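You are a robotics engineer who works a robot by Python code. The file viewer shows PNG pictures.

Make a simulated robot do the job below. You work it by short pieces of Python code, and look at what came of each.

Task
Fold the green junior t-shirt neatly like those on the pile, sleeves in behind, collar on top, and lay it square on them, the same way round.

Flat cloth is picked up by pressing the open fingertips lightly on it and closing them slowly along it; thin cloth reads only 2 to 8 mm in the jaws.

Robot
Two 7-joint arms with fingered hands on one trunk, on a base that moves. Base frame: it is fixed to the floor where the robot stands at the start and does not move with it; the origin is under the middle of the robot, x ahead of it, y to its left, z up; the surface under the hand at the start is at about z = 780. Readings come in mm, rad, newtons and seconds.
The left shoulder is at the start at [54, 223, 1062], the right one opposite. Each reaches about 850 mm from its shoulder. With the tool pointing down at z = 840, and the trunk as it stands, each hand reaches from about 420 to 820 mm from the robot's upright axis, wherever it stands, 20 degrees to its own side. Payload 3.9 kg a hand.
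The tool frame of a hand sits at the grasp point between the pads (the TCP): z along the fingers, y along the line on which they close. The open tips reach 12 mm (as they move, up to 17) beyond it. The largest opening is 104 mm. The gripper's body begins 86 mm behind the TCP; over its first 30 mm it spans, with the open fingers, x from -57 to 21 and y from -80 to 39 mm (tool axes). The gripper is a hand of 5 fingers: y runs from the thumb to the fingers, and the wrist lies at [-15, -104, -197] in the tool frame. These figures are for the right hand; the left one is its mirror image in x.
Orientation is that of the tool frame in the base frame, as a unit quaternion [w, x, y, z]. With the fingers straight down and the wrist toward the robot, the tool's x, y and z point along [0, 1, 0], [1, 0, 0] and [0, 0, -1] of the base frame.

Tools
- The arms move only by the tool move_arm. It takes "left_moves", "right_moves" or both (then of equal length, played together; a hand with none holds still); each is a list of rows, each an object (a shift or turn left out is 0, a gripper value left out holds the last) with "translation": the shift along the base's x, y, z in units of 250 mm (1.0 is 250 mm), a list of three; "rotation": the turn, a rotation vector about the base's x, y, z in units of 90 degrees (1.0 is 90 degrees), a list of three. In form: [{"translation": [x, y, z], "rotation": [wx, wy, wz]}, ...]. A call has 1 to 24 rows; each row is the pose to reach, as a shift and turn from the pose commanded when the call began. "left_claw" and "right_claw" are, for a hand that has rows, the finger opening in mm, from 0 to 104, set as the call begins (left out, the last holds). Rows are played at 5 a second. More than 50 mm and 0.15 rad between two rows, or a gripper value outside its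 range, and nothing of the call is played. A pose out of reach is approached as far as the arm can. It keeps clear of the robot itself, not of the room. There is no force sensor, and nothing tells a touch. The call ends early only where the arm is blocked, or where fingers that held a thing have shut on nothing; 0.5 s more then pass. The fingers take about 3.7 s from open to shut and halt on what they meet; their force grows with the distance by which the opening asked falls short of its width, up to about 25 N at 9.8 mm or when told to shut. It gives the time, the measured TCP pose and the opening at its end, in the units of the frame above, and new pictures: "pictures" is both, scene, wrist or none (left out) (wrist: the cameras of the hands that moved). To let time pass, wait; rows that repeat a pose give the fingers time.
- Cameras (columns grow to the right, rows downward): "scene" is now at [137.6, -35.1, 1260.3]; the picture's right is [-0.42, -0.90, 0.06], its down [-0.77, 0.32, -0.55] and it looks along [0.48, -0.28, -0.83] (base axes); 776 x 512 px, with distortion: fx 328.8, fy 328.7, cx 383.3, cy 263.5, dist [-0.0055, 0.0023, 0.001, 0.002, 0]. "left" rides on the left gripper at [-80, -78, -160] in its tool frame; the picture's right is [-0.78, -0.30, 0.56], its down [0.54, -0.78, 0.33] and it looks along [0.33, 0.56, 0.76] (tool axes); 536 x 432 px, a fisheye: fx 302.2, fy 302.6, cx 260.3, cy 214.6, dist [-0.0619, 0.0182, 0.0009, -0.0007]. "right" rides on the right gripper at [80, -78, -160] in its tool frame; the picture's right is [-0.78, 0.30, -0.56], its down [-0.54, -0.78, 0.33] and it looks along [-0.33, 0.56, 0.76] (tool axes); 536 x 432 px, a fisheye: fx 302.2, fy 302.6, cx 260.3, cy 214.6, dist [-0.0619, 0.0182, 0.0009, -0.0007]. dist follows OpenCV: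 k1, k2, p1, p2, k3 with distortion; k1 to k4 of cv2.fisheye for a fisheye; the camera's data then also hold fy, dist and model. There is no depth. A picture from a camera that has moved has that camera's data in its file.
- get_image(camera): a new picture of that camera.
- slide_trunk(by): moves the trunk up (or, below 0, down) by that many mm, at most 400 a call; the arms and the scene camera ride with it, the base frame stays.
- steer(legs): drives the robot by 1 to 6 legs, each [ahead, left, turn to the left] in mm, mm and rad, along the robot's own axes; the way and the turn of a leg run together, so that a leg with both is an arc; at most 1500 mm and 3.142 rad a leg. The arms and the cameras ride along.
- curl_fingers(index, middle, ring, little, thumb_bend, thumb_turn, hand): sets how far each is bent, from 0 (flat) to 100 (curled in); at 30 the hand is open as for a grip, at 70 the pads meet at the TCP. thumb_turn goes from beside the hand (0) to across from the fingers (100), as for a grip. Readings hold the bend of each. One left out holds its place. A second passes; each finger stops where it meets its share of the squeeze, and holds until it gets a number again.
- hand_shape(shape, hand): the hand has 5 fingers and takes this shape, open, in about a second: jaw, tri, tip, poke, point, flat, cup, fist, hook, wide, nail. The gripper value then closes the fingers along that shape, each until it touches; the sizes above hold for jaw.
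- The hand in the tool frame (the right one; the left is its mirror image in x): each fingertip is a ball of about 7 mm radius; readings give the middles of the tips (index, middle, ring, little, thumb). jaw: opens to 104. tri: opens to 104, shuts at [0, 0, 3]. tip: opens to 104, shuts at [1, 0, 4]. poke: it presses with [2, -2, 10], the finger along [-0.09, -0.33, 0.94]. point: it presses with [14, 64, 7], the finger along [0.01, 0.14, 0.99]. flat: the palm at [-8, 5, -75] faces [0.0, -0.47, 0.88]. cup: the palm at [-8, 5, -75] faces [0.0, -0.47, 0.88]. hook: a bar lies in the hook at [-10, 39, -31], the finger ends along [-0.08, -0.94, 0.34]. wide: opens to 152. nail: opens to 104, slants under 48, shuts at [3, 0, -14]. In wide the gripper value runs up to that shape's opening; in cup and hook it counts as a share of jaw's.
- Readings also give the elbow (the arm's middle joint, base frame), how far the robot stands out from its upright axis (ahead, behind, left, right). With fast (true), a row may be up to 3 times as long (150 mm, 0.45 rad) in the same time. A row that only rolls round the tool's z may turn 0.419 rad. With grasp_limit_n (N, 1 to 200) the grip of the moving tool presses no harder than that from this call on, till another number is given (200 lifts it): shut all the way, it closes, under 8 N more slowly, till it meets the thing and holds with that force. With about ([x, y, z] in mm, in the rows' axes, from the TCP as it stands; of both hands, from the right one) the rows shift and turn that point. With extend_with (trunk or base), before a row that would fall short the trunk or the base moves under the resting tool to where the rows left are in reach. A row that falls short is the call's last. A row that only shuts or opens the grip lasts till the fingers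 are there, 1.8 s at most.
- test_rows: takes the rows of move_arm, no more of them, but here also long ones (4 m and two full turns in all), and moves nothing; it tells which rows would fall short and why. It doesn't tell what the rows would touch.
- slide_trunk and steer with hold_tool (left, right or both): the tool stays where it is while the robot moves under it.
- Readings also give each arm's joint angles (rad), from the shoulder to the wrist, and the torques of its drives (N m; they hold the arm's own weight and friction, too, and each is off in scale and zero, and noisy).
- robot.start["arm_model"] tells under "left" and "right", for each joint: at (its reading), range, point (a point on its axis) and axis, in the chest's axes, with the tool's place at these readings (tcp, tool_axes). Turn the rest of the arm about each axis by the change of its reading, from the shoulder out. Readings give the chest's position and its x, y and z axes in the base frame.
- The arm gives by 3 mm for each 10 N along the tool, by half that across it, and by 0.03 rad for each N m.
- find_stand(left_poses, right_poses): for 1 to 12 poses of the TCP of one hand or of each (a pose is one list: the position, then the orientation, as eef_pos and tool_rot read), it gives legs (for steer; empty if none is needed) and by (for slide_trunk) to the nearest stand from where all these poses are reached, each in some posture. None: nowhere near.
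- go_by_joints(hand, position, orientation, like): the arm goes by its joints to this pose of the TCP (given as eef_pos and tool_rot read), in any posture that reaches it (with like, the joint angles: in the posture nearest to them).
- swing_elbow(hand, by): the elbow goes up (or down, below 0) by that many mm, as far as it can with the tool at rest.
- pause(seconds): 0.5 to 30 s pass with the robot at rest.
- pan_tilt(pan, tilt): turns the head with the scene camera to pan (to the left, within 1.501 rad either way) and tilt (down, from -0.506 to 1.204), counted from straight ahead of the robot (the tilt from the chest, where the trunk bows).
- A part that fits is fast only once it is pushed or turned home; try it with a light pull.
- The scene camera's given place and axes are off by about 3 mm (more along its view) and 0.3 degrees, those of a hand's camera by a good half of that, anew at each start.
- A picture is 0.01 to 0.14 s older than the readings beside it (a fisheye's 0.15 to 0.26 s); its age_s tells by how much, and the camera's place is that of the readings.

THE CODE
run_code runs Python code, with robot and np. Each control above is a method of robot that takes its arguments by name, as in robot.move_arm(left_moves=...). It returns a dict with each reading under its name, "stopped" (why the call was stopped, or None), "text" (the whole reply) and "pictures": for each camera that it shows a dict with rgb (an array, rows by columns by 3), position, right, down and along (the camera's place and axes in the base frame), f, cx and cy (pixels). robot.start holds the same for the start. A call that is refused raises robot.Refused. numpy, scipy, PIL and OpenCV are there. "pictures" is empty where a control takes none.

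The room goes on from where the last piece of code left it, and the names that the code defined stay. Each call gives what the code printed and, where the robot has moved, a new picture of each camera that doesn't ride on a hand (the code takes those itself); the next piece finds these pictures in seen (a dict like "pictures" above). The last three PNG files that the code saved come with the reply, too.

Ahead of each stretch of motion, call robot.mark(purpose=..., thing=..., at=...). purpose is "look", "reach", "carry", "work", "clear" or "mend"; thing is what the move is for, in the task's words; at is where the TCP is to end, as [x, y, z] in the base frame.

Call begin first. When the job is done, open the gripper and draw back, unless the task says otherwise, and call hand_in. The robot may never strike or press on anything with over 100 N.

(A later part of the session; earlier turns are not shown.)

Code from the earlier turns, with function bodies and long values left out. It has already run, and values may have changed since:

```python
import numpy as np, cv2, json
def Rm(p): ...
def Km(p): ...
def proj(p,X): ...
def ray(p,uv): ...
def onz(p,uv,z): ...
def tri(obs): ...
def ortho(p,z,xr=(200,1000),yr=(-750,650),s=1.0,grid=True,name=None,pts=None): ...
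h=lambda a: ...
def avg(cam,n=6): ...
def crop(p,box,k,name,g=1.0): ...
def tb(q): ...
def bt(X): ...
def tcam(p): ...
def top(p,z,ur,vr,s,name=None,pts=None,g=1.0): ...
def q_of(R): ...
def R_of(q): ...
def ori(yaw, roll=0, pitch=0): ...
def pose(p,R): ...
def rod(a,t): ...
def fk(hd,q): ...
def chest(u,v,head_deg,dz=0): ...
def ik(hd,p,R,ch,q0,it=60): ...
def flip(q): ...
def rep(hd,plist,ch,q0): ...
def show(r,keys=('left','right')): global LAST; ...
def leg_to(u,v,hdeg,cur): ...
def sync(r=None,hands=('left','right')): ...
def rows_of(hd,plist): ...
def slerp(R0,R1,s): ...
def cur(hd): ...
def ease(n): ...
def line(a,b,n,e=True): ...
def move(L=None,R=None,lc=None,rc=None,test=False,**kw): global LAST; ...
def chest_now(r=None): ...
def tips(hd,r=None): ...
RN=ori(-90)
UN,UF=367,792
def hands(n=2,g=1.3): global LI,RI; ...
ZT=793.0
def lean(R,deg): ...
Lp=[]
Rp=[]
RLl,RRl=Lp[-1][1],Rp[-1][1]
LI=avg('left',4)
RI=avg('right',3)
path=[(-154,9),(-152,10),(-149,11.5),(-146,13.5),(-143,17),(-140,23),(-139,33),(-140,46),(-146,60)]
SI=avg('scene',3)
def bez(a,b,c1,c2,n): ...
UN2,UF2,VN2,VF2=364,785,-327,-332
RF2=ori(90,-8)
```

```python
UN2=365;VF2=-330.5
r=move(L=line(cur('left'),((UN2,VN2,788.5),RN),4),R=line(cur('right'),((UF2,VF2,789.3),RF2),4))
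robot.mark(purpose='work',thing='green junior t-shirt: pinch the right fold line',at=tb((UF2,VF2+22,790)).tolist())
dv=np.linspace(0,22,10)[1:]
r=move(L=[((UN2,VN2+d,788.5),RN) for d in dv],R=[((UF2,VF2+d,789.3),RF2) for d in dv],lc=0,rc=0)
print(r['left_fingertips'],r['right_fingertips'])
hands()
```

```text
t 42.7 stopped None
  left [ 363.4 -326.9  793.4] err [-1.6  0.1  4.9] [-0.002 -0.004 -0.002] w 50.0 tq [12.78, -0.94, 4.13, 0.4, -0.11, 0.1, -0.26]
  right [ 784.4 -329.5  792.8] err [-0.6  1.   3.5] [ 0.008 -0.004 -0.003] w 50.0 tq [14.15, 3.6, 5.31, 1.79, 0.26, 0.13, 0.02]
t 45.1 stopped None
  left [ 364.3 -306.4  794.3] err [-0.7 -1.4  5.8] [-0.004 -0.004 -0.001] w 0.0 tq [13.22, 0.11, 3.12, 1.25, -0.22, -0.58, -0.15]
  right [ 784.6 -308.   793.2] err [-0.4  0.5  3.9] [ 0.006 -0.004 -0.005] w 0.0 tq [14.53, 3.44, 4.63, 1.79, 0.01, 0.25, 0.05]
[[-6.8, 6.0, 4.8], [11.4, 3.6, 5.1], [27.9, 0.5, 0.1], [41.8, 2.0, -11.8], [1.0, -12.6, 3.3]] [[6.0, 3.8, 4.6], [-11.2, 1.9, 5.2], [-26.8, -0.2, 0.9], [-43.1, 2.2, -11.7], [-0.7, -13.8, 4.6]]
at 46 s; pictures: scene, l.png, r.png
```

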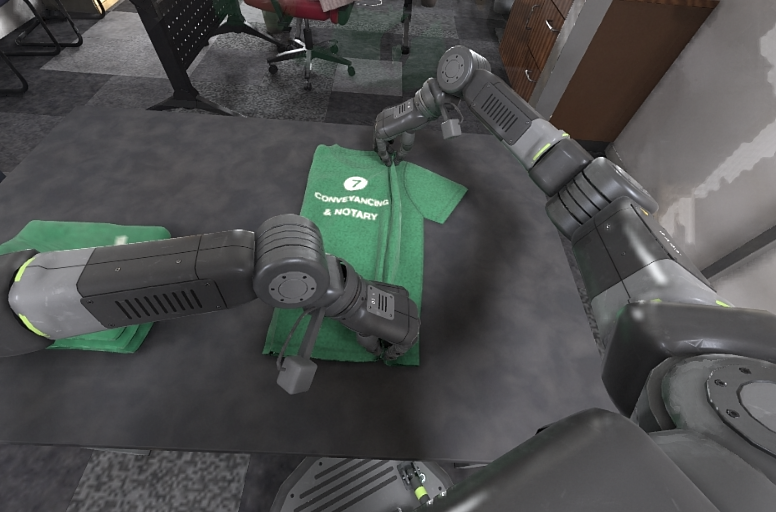

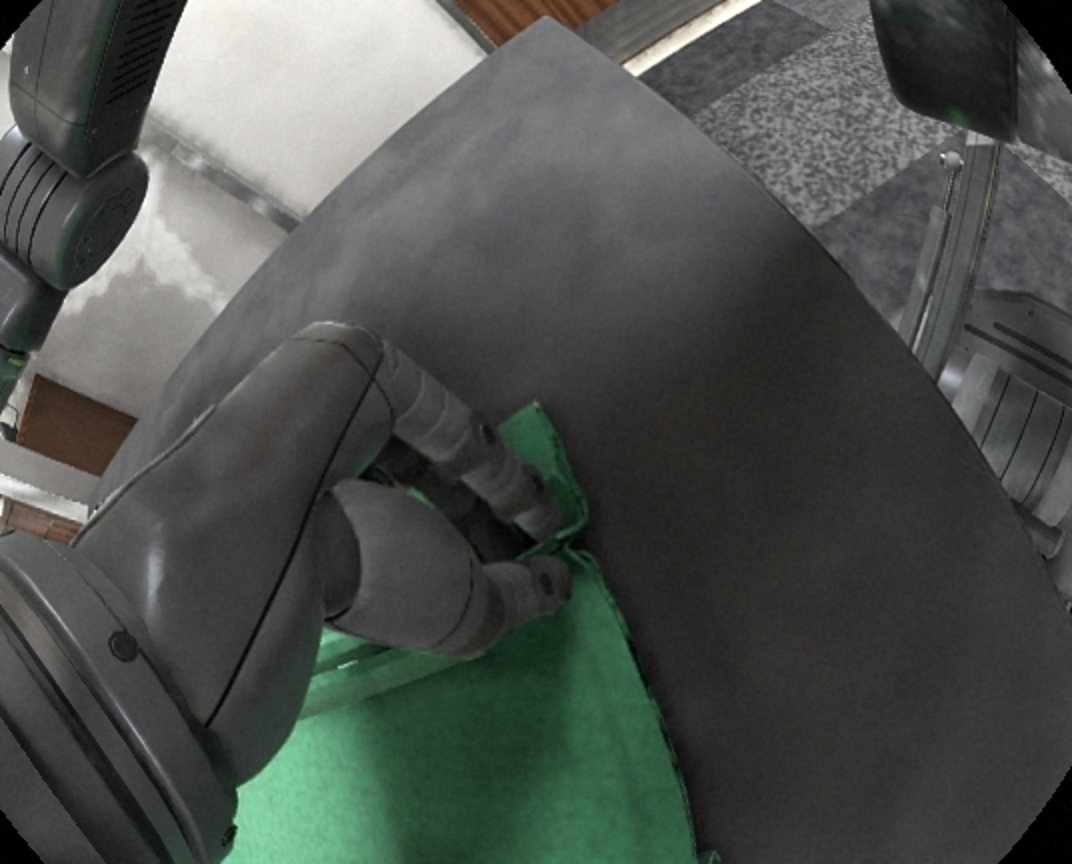

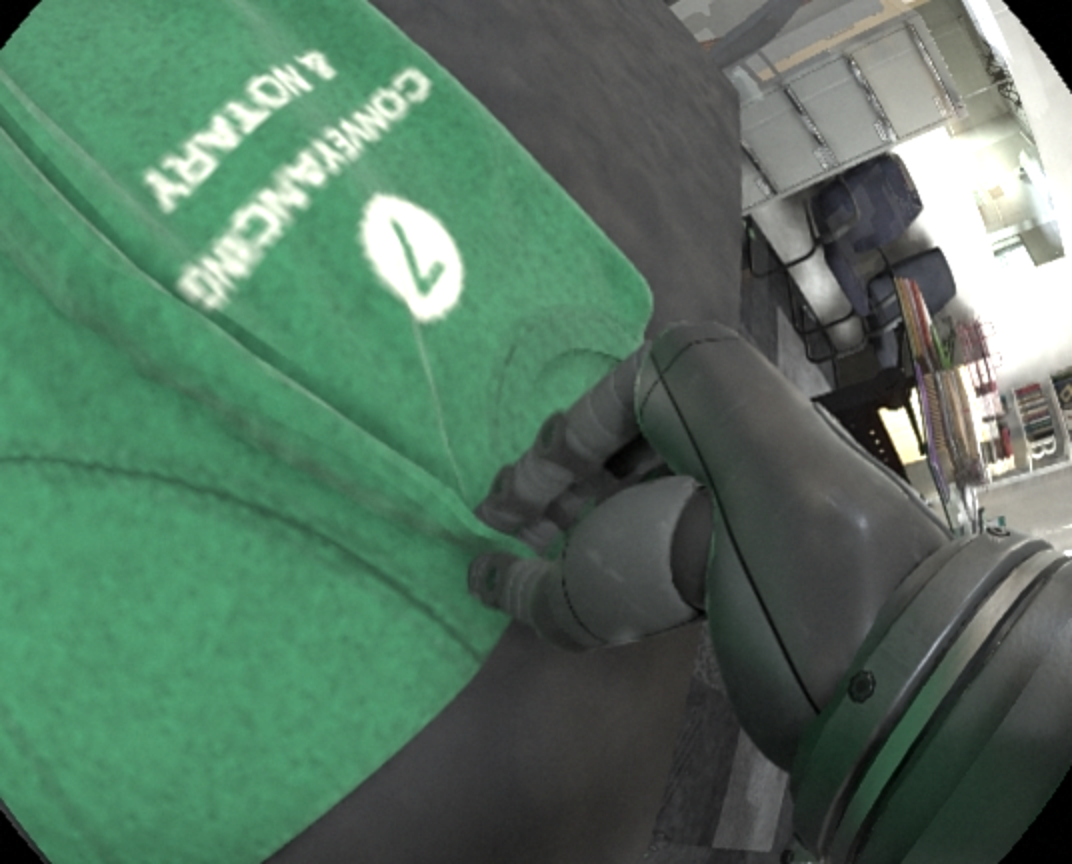

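```python
crop(LI,(240,230,350,320),10,'c.png',1.7)
robot.mark(purpose='work',thing='green junior t-shirt: lift the right fold line so the sleeve hangs',at=tb((UF2,VF2+22+160,ZT+183)).tolist())
path=[(0,4),(3,14),(9,27),(18,43),(30,61),(45,80),(62,99),(80,117),(98,134),(116,150),(133,164),(147,175),(156,181),(160,183)]
VNp,VFp=VN2+22,VF2+22
Lp=[((UN2-min(2,i*0.5),VNp+dv,ZT+hh),RN) for i,(dv,hh) in enumerate(path)]
Rp=[((UF2+min(2,i*0.5),VFp+dv,ZT+hh),slerp(RF2,ori(90,-14),(i+1)/len(path))) for i,(dv,hh) in enumerate(path)]
t=move(L=Lp,R=Rp,test=True)
if 'every row' in t['text']:
    r=move(L=Lp,R=Rp); hands()
```

```text
every row is in reach
left fingertips at the last pose, as now bent (base frame): [[379.0, -66.0, 972.0], [395.0, -61.0, 973.0], [412.0, -53.0, 977.0], [426.0, -52.0, 989.0], [382.0, -49.0, 973.0]]
right fingertips at the last pose, as now bent (base frame): [[794.0, 35.0, 971.0], [808.0, 38.0, 972.0], [826.0, 38.0, 983.0], [837.0, 43.0, 998.0], [803.0, 22.0, 972.0]]
t 49.9 stopped None
  left [ 361.6 -144.9  977.2] err [-1.4  0.1  1.2] [ 0.002 -0.    -0.002] w 0.0 tq [15.4, -0.13, 6.35, -0.53, 0.54, 0.59, -0.07]
  right [ 787.2 -148.5  976. ] err [0.2 0.  0. ] [ 0.001 -0.002 -0.003] w 0.0 tq [21.22, 0.91, 5.81, 2.53, 0.24, 0.79, 0.06]
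at 51 s; pictures: scene, c.png, l.png, r.png
```

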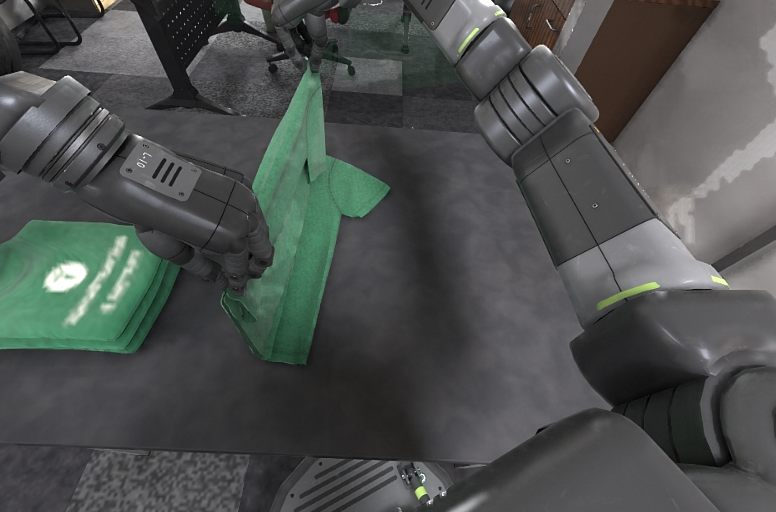

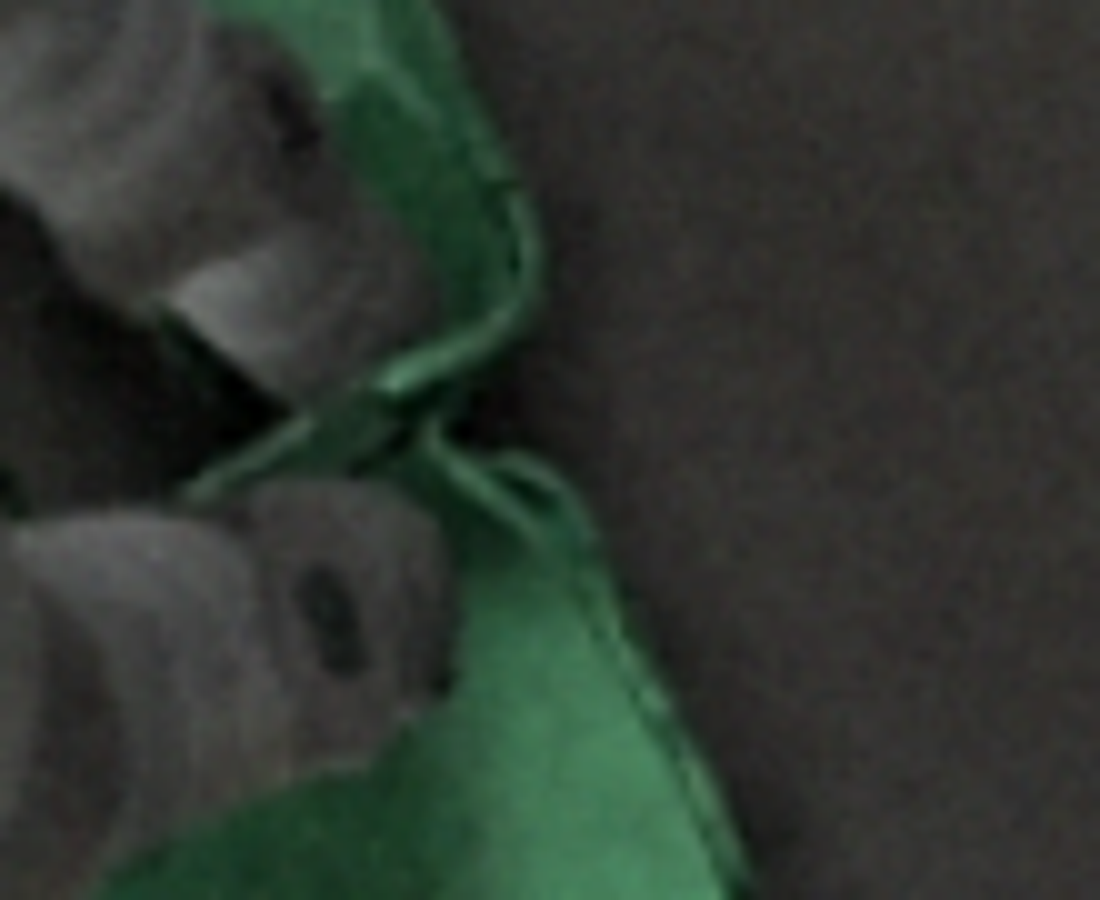

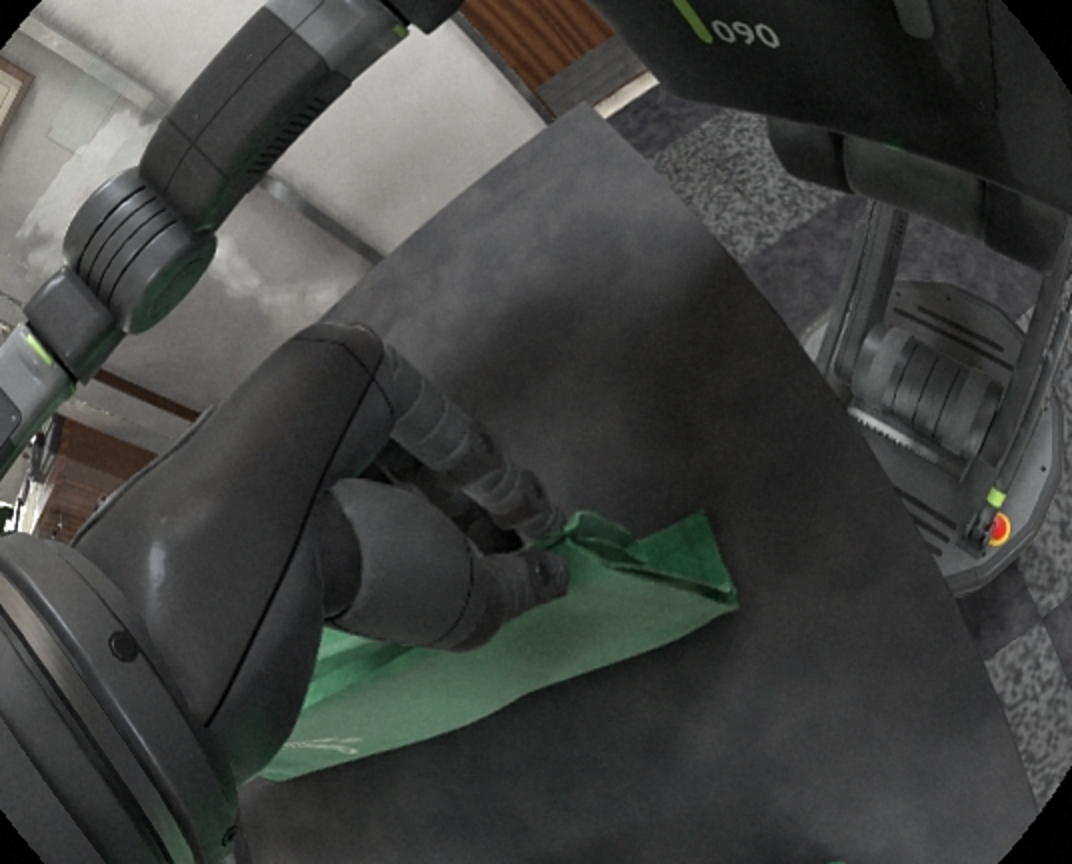

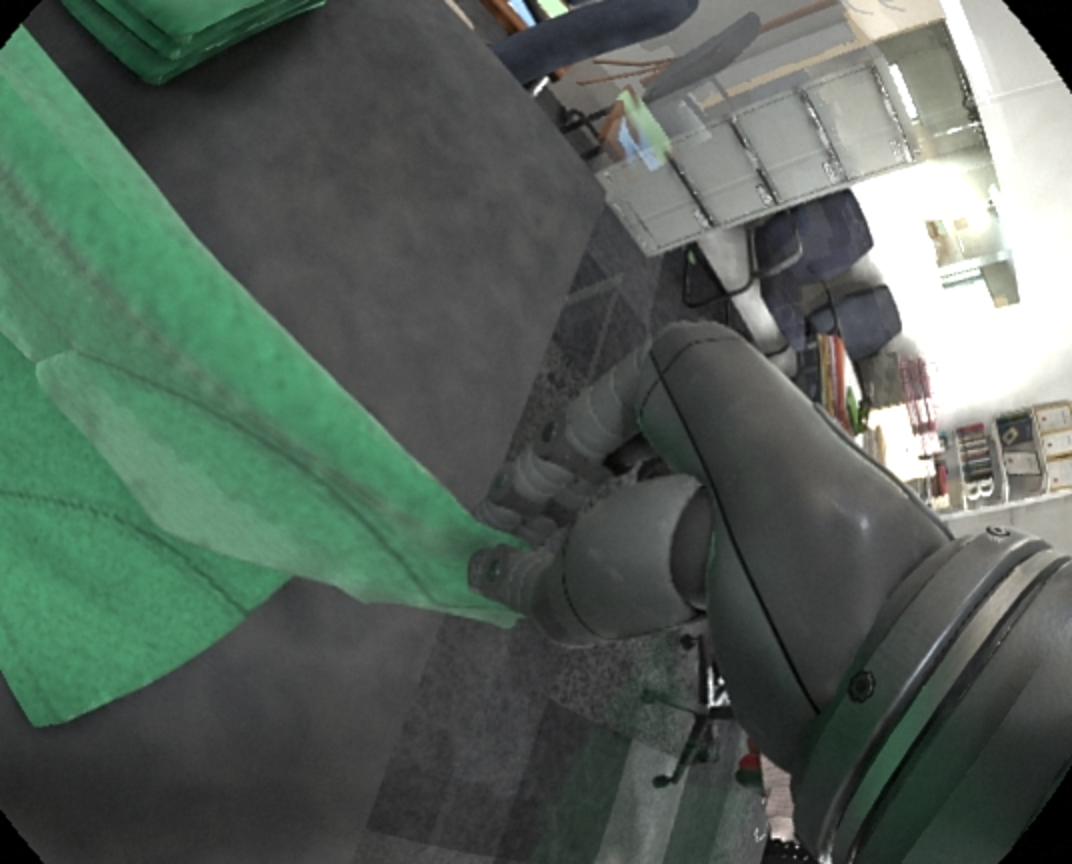

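```python
SI=avg('scene',6)
crop(SI,(205,50,405,380),4,'d.png',1.4)
top(SI,782,(280,900),(-450,-50),1.8,'a.png',g=1.3)
X,e=tri([(SI,(311,180)),(RI,h((160,528)))]);print(bt(X),e)
print(bt(onz(SI,[(306,364),(266,361),(390,188),(341,214)],782)).round(),bt(onz(LI,[h((703,512)),h((737,606))],782)).round(),bt(onz(RI,[h((37,724)),h((292,577))],782)).round())
```

```text
[ 722.86263758 -155.98713803  771.71008156] [14.2, 14.2]
[[ 337. -194.  782.]
 [ 338. -137.  782.]
 [ 705. -308.  782.]
 [ 625. -215.  782.]] [[ 341. -194.  782.]
 [ 347. -130.  782.]] [[ 707. -306.  782.]
 [ 807. -151.  782.]]
at 51 s; pictures: d.png, a.png
```

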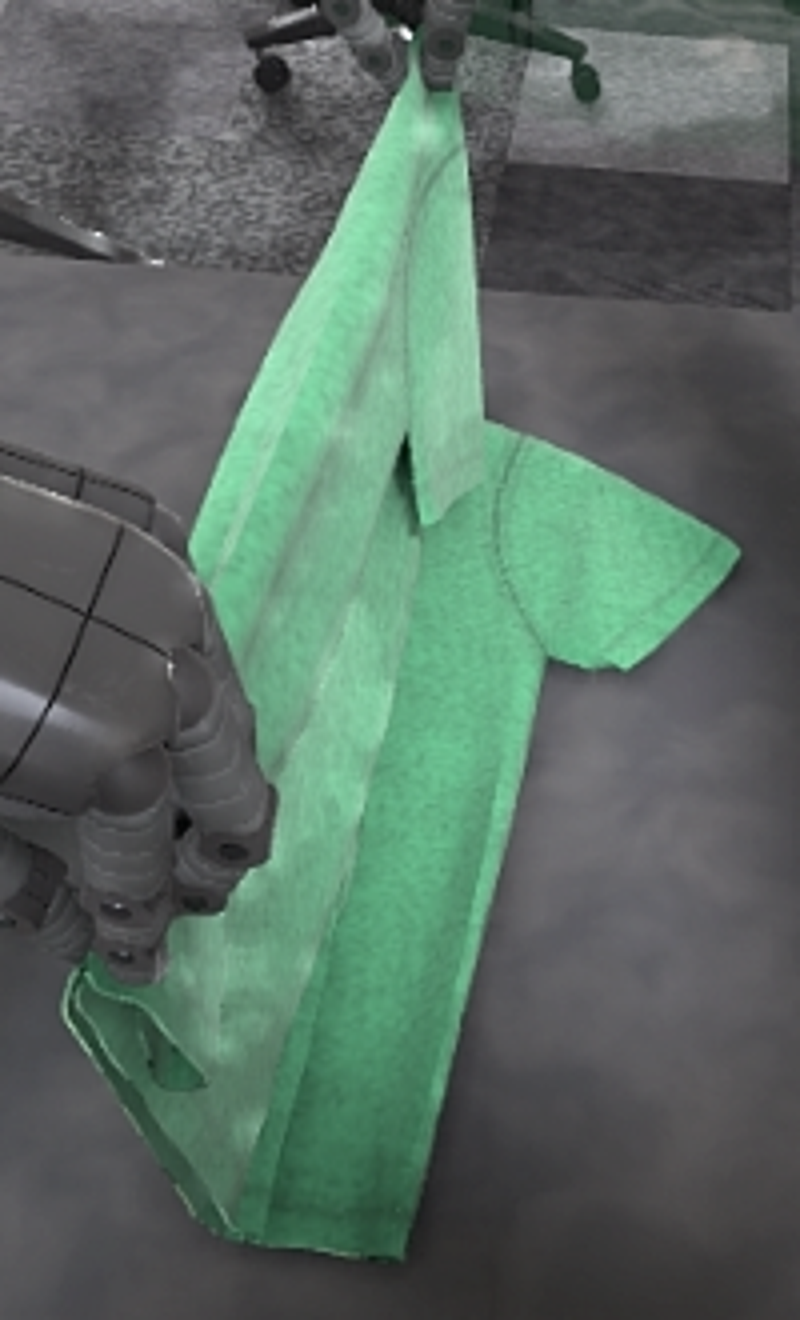

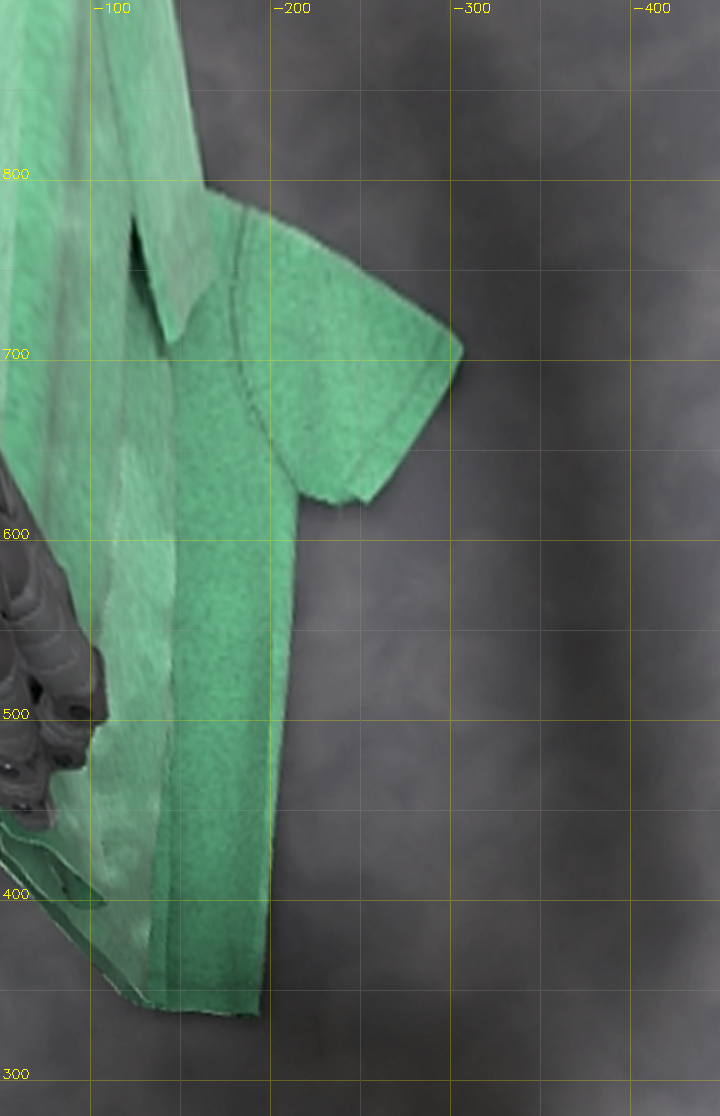

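```python
robot.mark(purpose='work',thing='green junior t-shirt: lay the right side down with the sleeve under',at=tb((UF2,-315,ZT+9)).tolist())
n=16; ss=ease(n); Lp=[];Rp=[]
for s in ss:
    dv=-140*s; hh=183+(33-183)*s-3*np.sin(np.pi*s)
    k=min(1,s*1.3)
    Lp.append(((UN2-2,VNp+160+dv,ZT+hh),lean(RN,22*k))); Rp.append(((UF2+2,VFp+160+dv,ZT+hh),lean(ori(90,-14+4*k),22*k)))
t=move(L=Lp+[((UN2-2,-330,ZT+9),Lp[-1][1])],R=Rp+[((UF2+2,-330,ZT+9),Rp[-1][1])],test=True)
if 'every row' in t['text']:
    r=move(L=Lp,R=Rp); print(bt(r['left_elbow']),bt(r['right_elbow']),r['left_joint angles']); hands(); crop(LI,(240,220,360,320),10,'c.png',1.7)
```

```text
every row is in reach
left fingertips at the last pose, as now bent (base frame): [[421.0, -244.0, 797.0], [438.0, -240.0, 798.0], [454.0, -234.0, 803.0], [469.0, -237.0, 813.0], [424.0, -229.0, 803.0]]
right fingertips at the last pose, as now bent (base frame): [[834.0, -140.0, 799.0], [848.0, -137.0, 799.0], [867.0, -140.0, 807.0], [881.0, -141.0, 821.0], [843.0, -153.0, 794.0]]
t 54.9 stopped None
  left [ 361.6 -284.9  826.5] err [-1.4  0.1  0.5] [ 0.001 -0.001 -0.   ] w 0.0 tq [14.44, 1.12, 6.51, 0.37, 0.21, 0.3, -0.12]
  right [ 786.5 -288.7  826.2] err [-0.5 -0.2  0.2] [ 0.002  0.004 -0.004] w 0.0 tq [17.21, 5.39, 6.71, 3.05, 0.66, 0.54, 0.12]
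[ 311.80844883   34.74897465 1076.        ] [ 495.15981753 -593.60066973  936.        ] [1.772, -0.033, -1.646, 1.878, 1.627, -1.222, -0.148]
at 55 s; pictures: scene, l.png, r.png, c.png
```

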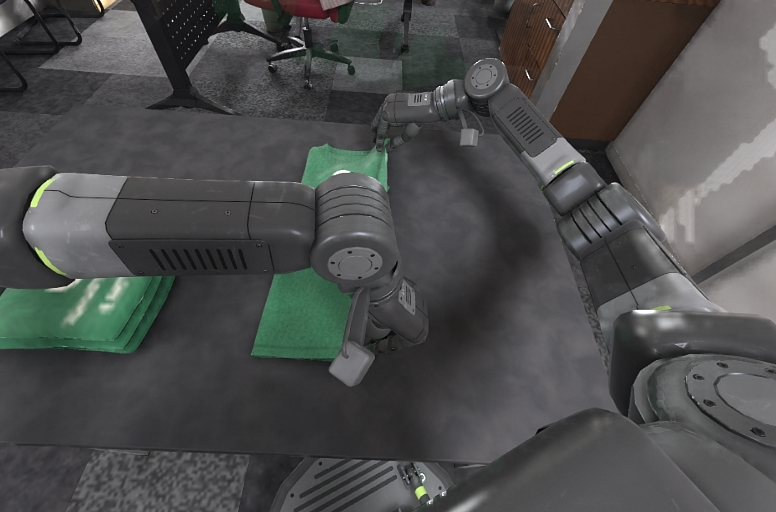

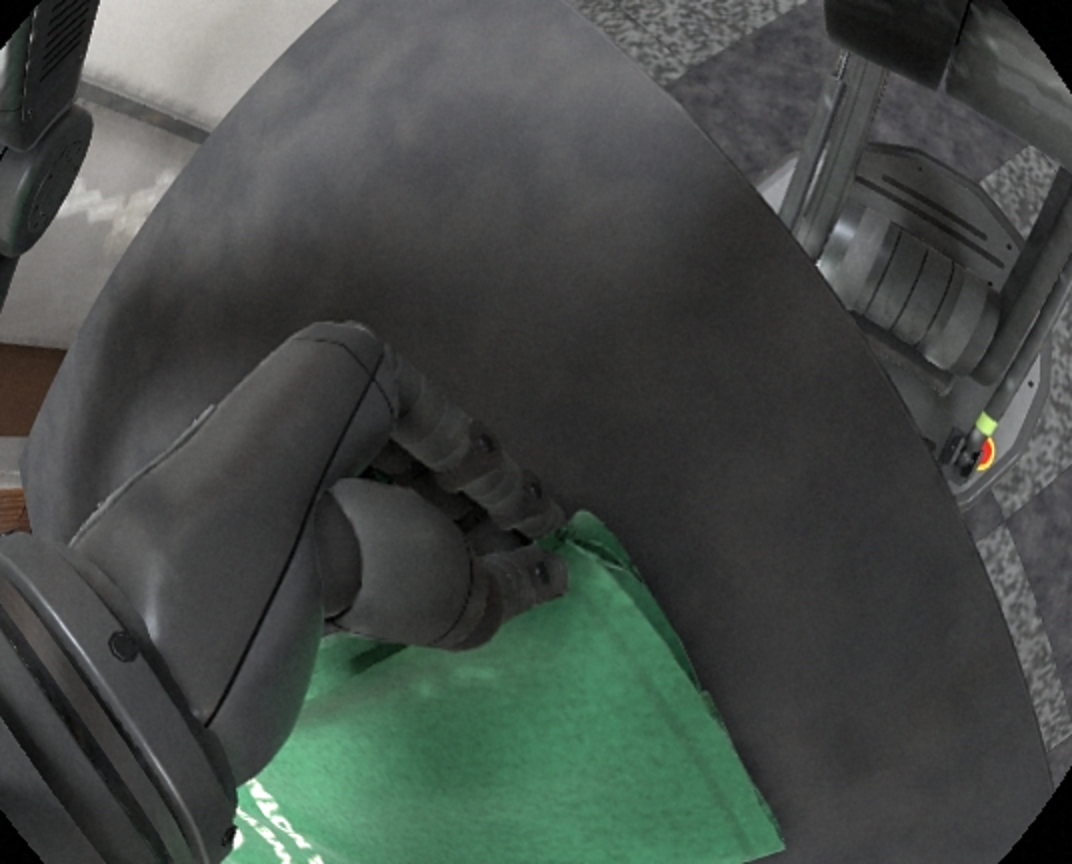

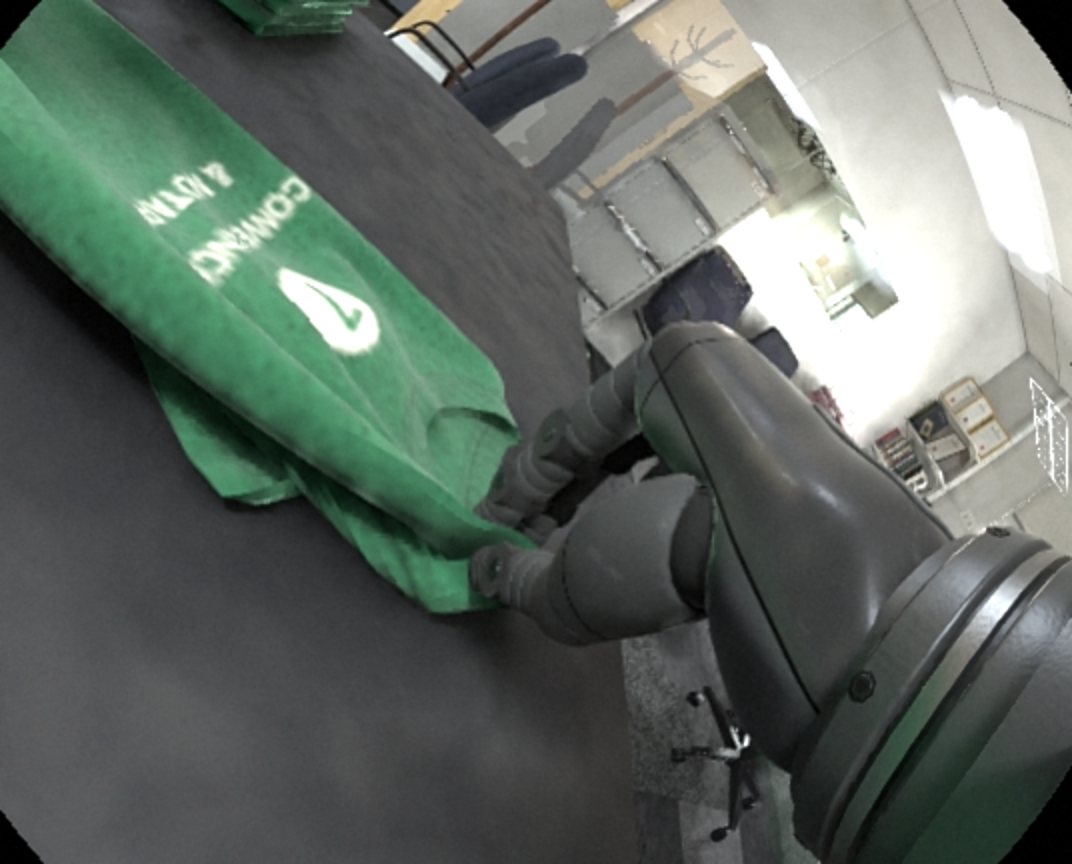

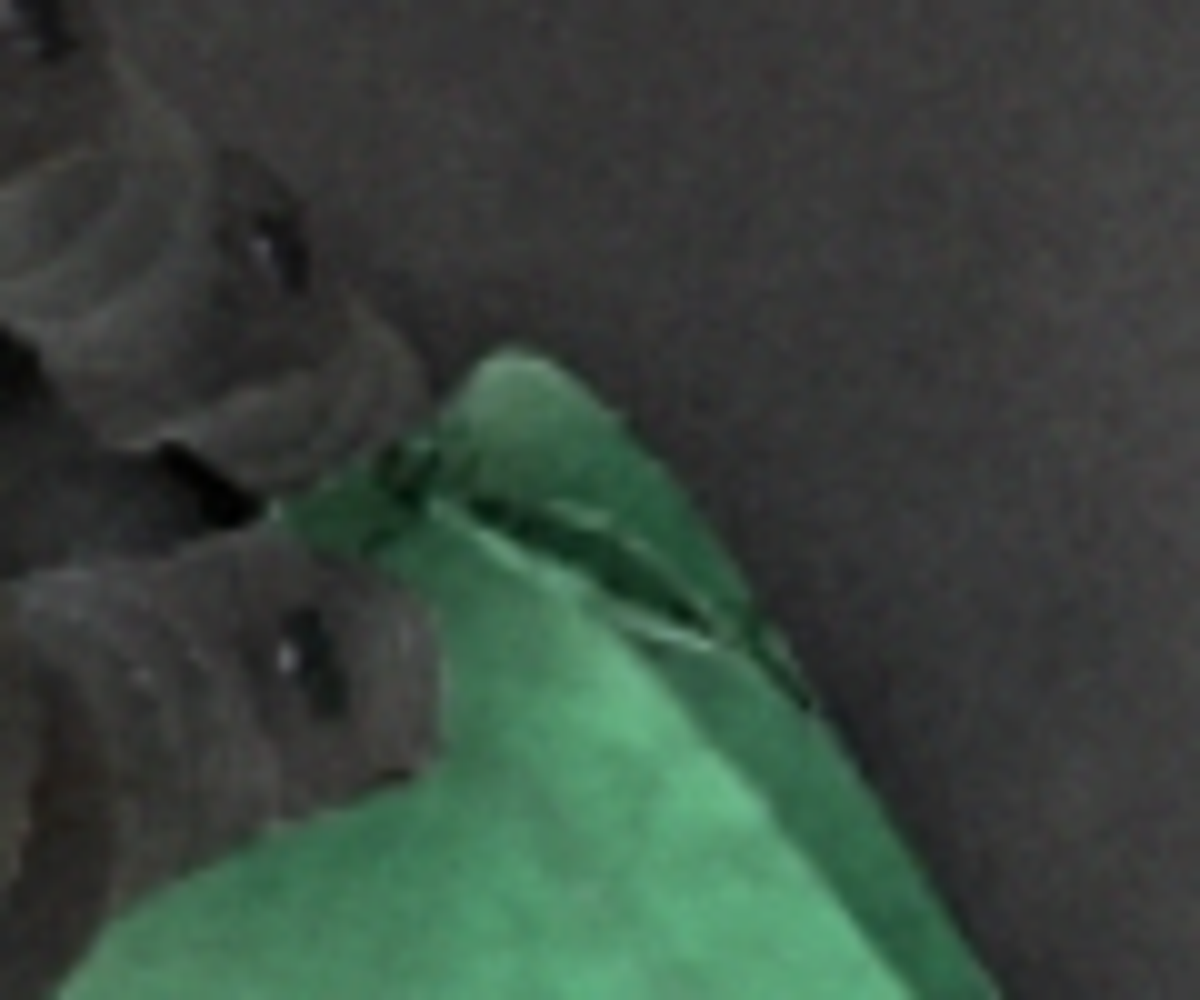

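```python
SI=avg('scene',3); print(bt(onz(SI,[(251,355),(309,152),(303,181)],786)).round())
RLl,RRl=Lp[-1][1],Rp[-1][1]
path=[(-7,26),(-15,19),(-21,14),(-24,11)]
vn,vf=VNp+20,VFp+20
r=move(L=[((UN2-2,vn+d,ZT+hh),RLl) for d,hh in path],R=[((UF2+2,vf+d,ZT+hh),RRl) for d,hh in path])
hands(); SI=avg('scene',3); top(SI,786,(280,900),(-450,-50),1.8,'a.png',g=1.3);
```

```text
[[ 345. -117.  786.]
 [ 793. -130.  786.]
 [ 702. -132.  786.]]
t 56.8 stopped None
  left [ 361.7 -308.8  804.9] err [-1.3  0.2  0.9] [ 0.001  0.001 -0.002] w 0.0 tq [14.13, -0.33, 6.45, 1.24, 0.29, 0.31, -0.16]
  right [ 787.  -312.4  804.1] err [-0.   0.1  0.1] [ 0.002  0.004 -0.004] w 0.0 tq [16.57, 6.15, 6.68, 3.22, 0.72, 0.54, 0.08]
at 57 s; pictures: scene, l.png, r.png, a.png
```

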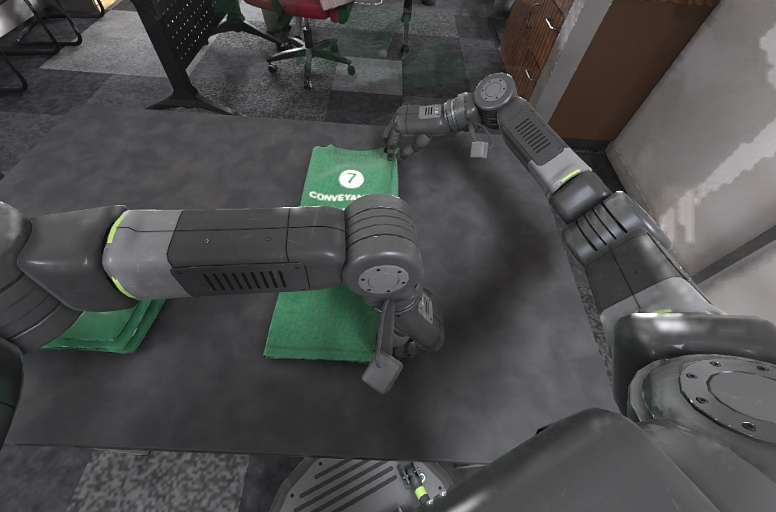

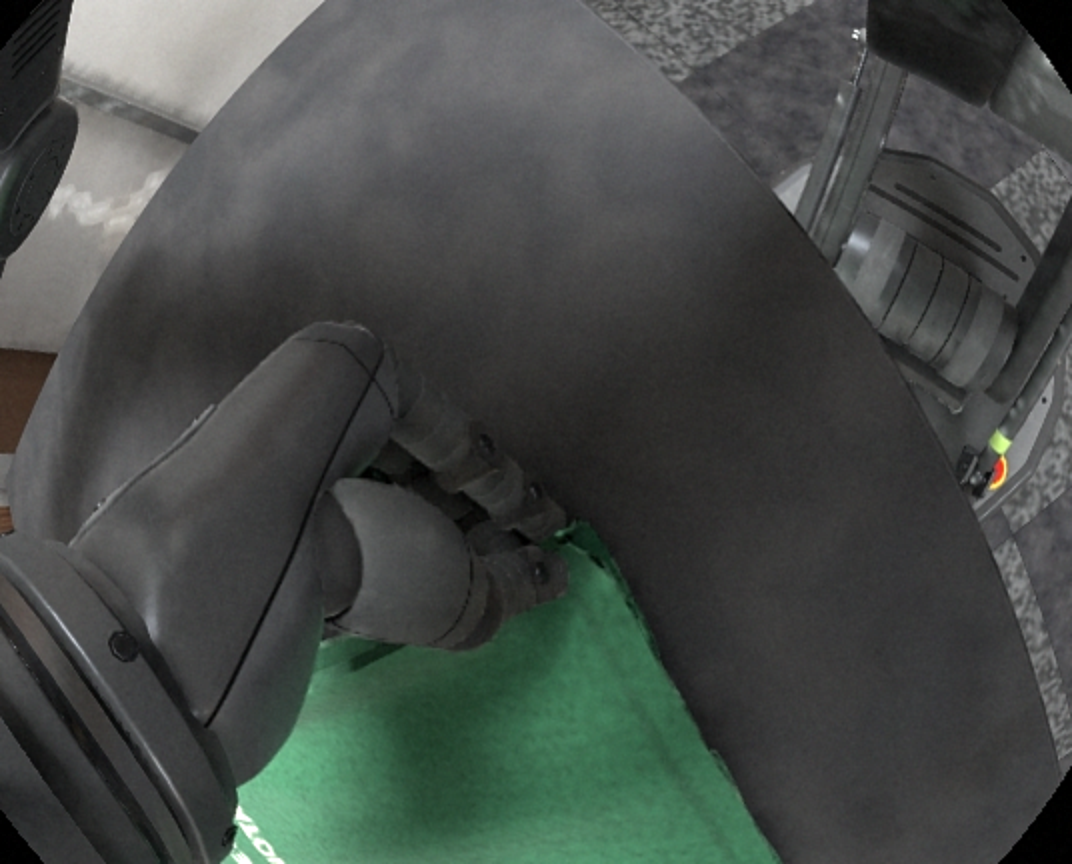

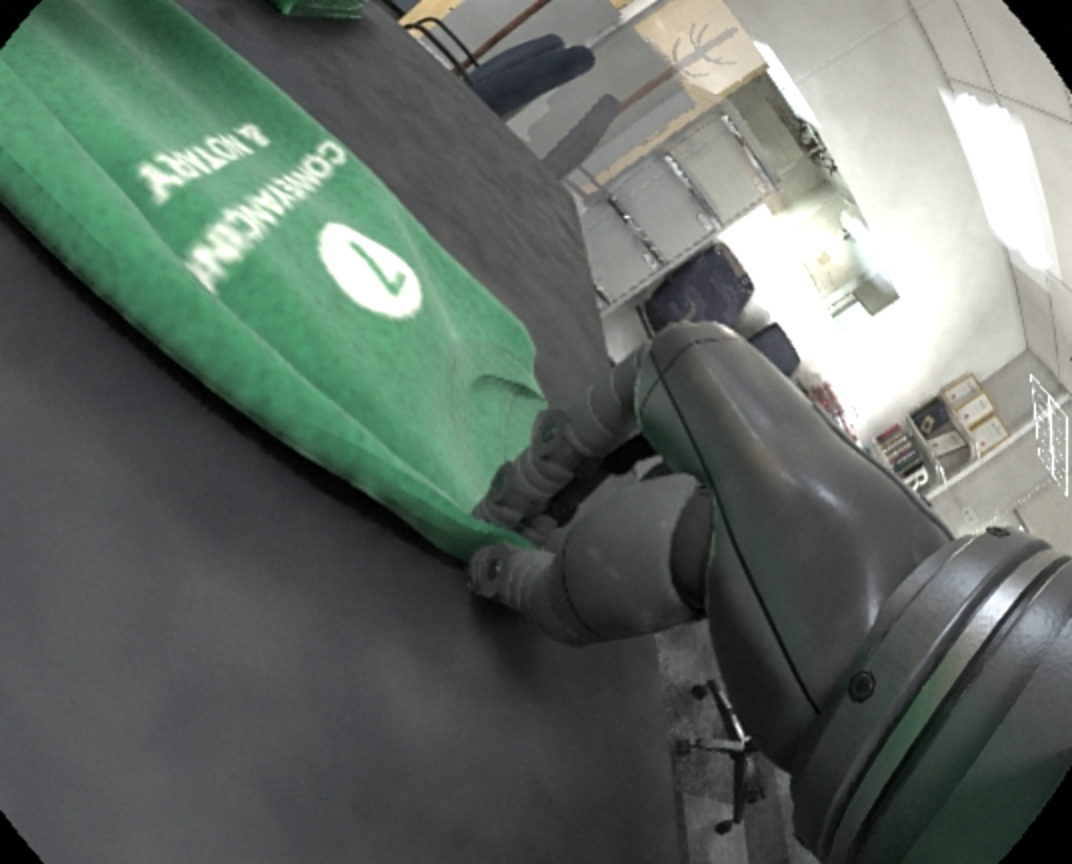

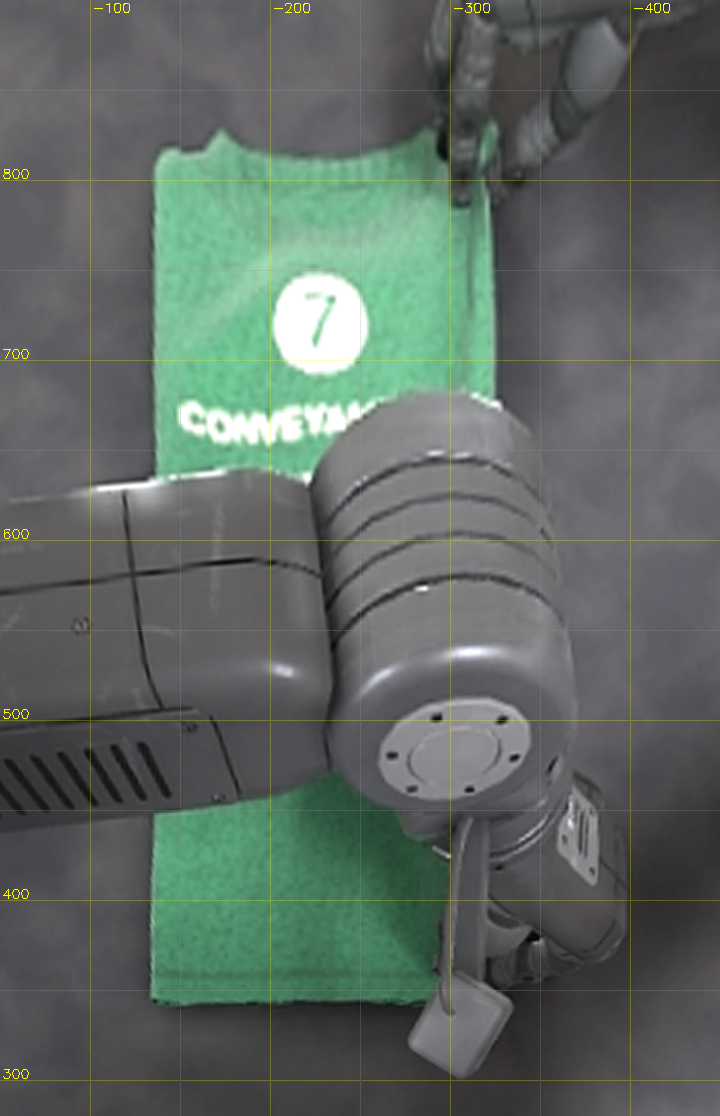

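```python
r=move(L=[((UN2-2,vn+d,ZT+10),RLl) for d in (-27,-29)],R=[((UF2+2,vf+d,ZT+10),RRl) for d in (-27,-29)])
robot.mark(purpose='clear',thing='green junior t-shirt',at=tb((UF2,-330,ZT+65)).tolist())
path=[(-30,10),(-32,11),(-35,13),(-38,15.5),(-41,19),(-44,25),(-45,35),(-44,48),(-38,62)]
r=move(L=[((UN2-2,vn+d,ZT+hh),RLl) for d,hh in path],R=[((UF2+2,vf+d,ZT+hh),RRl) for d,hh in path],lc=50,rc=50)
hands(); SI=avg('scene',3); top(SI,786,(280,900),(-450,-50),1.8,'a.png',g=1.3);
```

```text
t 57.6 stopped None
  left [ 361.8 -313.4  803.9] err [-1.2  0.6  0.9] [ 0.001  0.001 -0.002] w 0.0 tq [13.26, -1.02, 6.42, 0.95, 0.27, 0.25, -0.16]
  right [ 786.9 -317.3  802.4] err [-0.1  0.2 -0.6] [ 0.002  0.004 -0.004] w 0.0 tq [16.7, 6.26, 6.85, 3.02, 0.77, 0.44, 0.03]
t 60.0 stopped None
  left [ 361.3 -322.4  855.9] err [-1.7  0.6  0.9] [ 0.001 -0.001 -0.002] w 49.6 tq [13.83, -0.09, 6.56, 0.34, 0.22, 0.26, -0.18]
  right [ 786.8 -326.1  855.2] err [-0.2  0.4  0.2] [ 0.002  0.004 -0.004] w 50.3 tq [16.07, 5.86, 6.93, 3.44, 0.75, 0.62, 0.15]
at 60 s; pictures: scene, l.png, r.png, a.png
```

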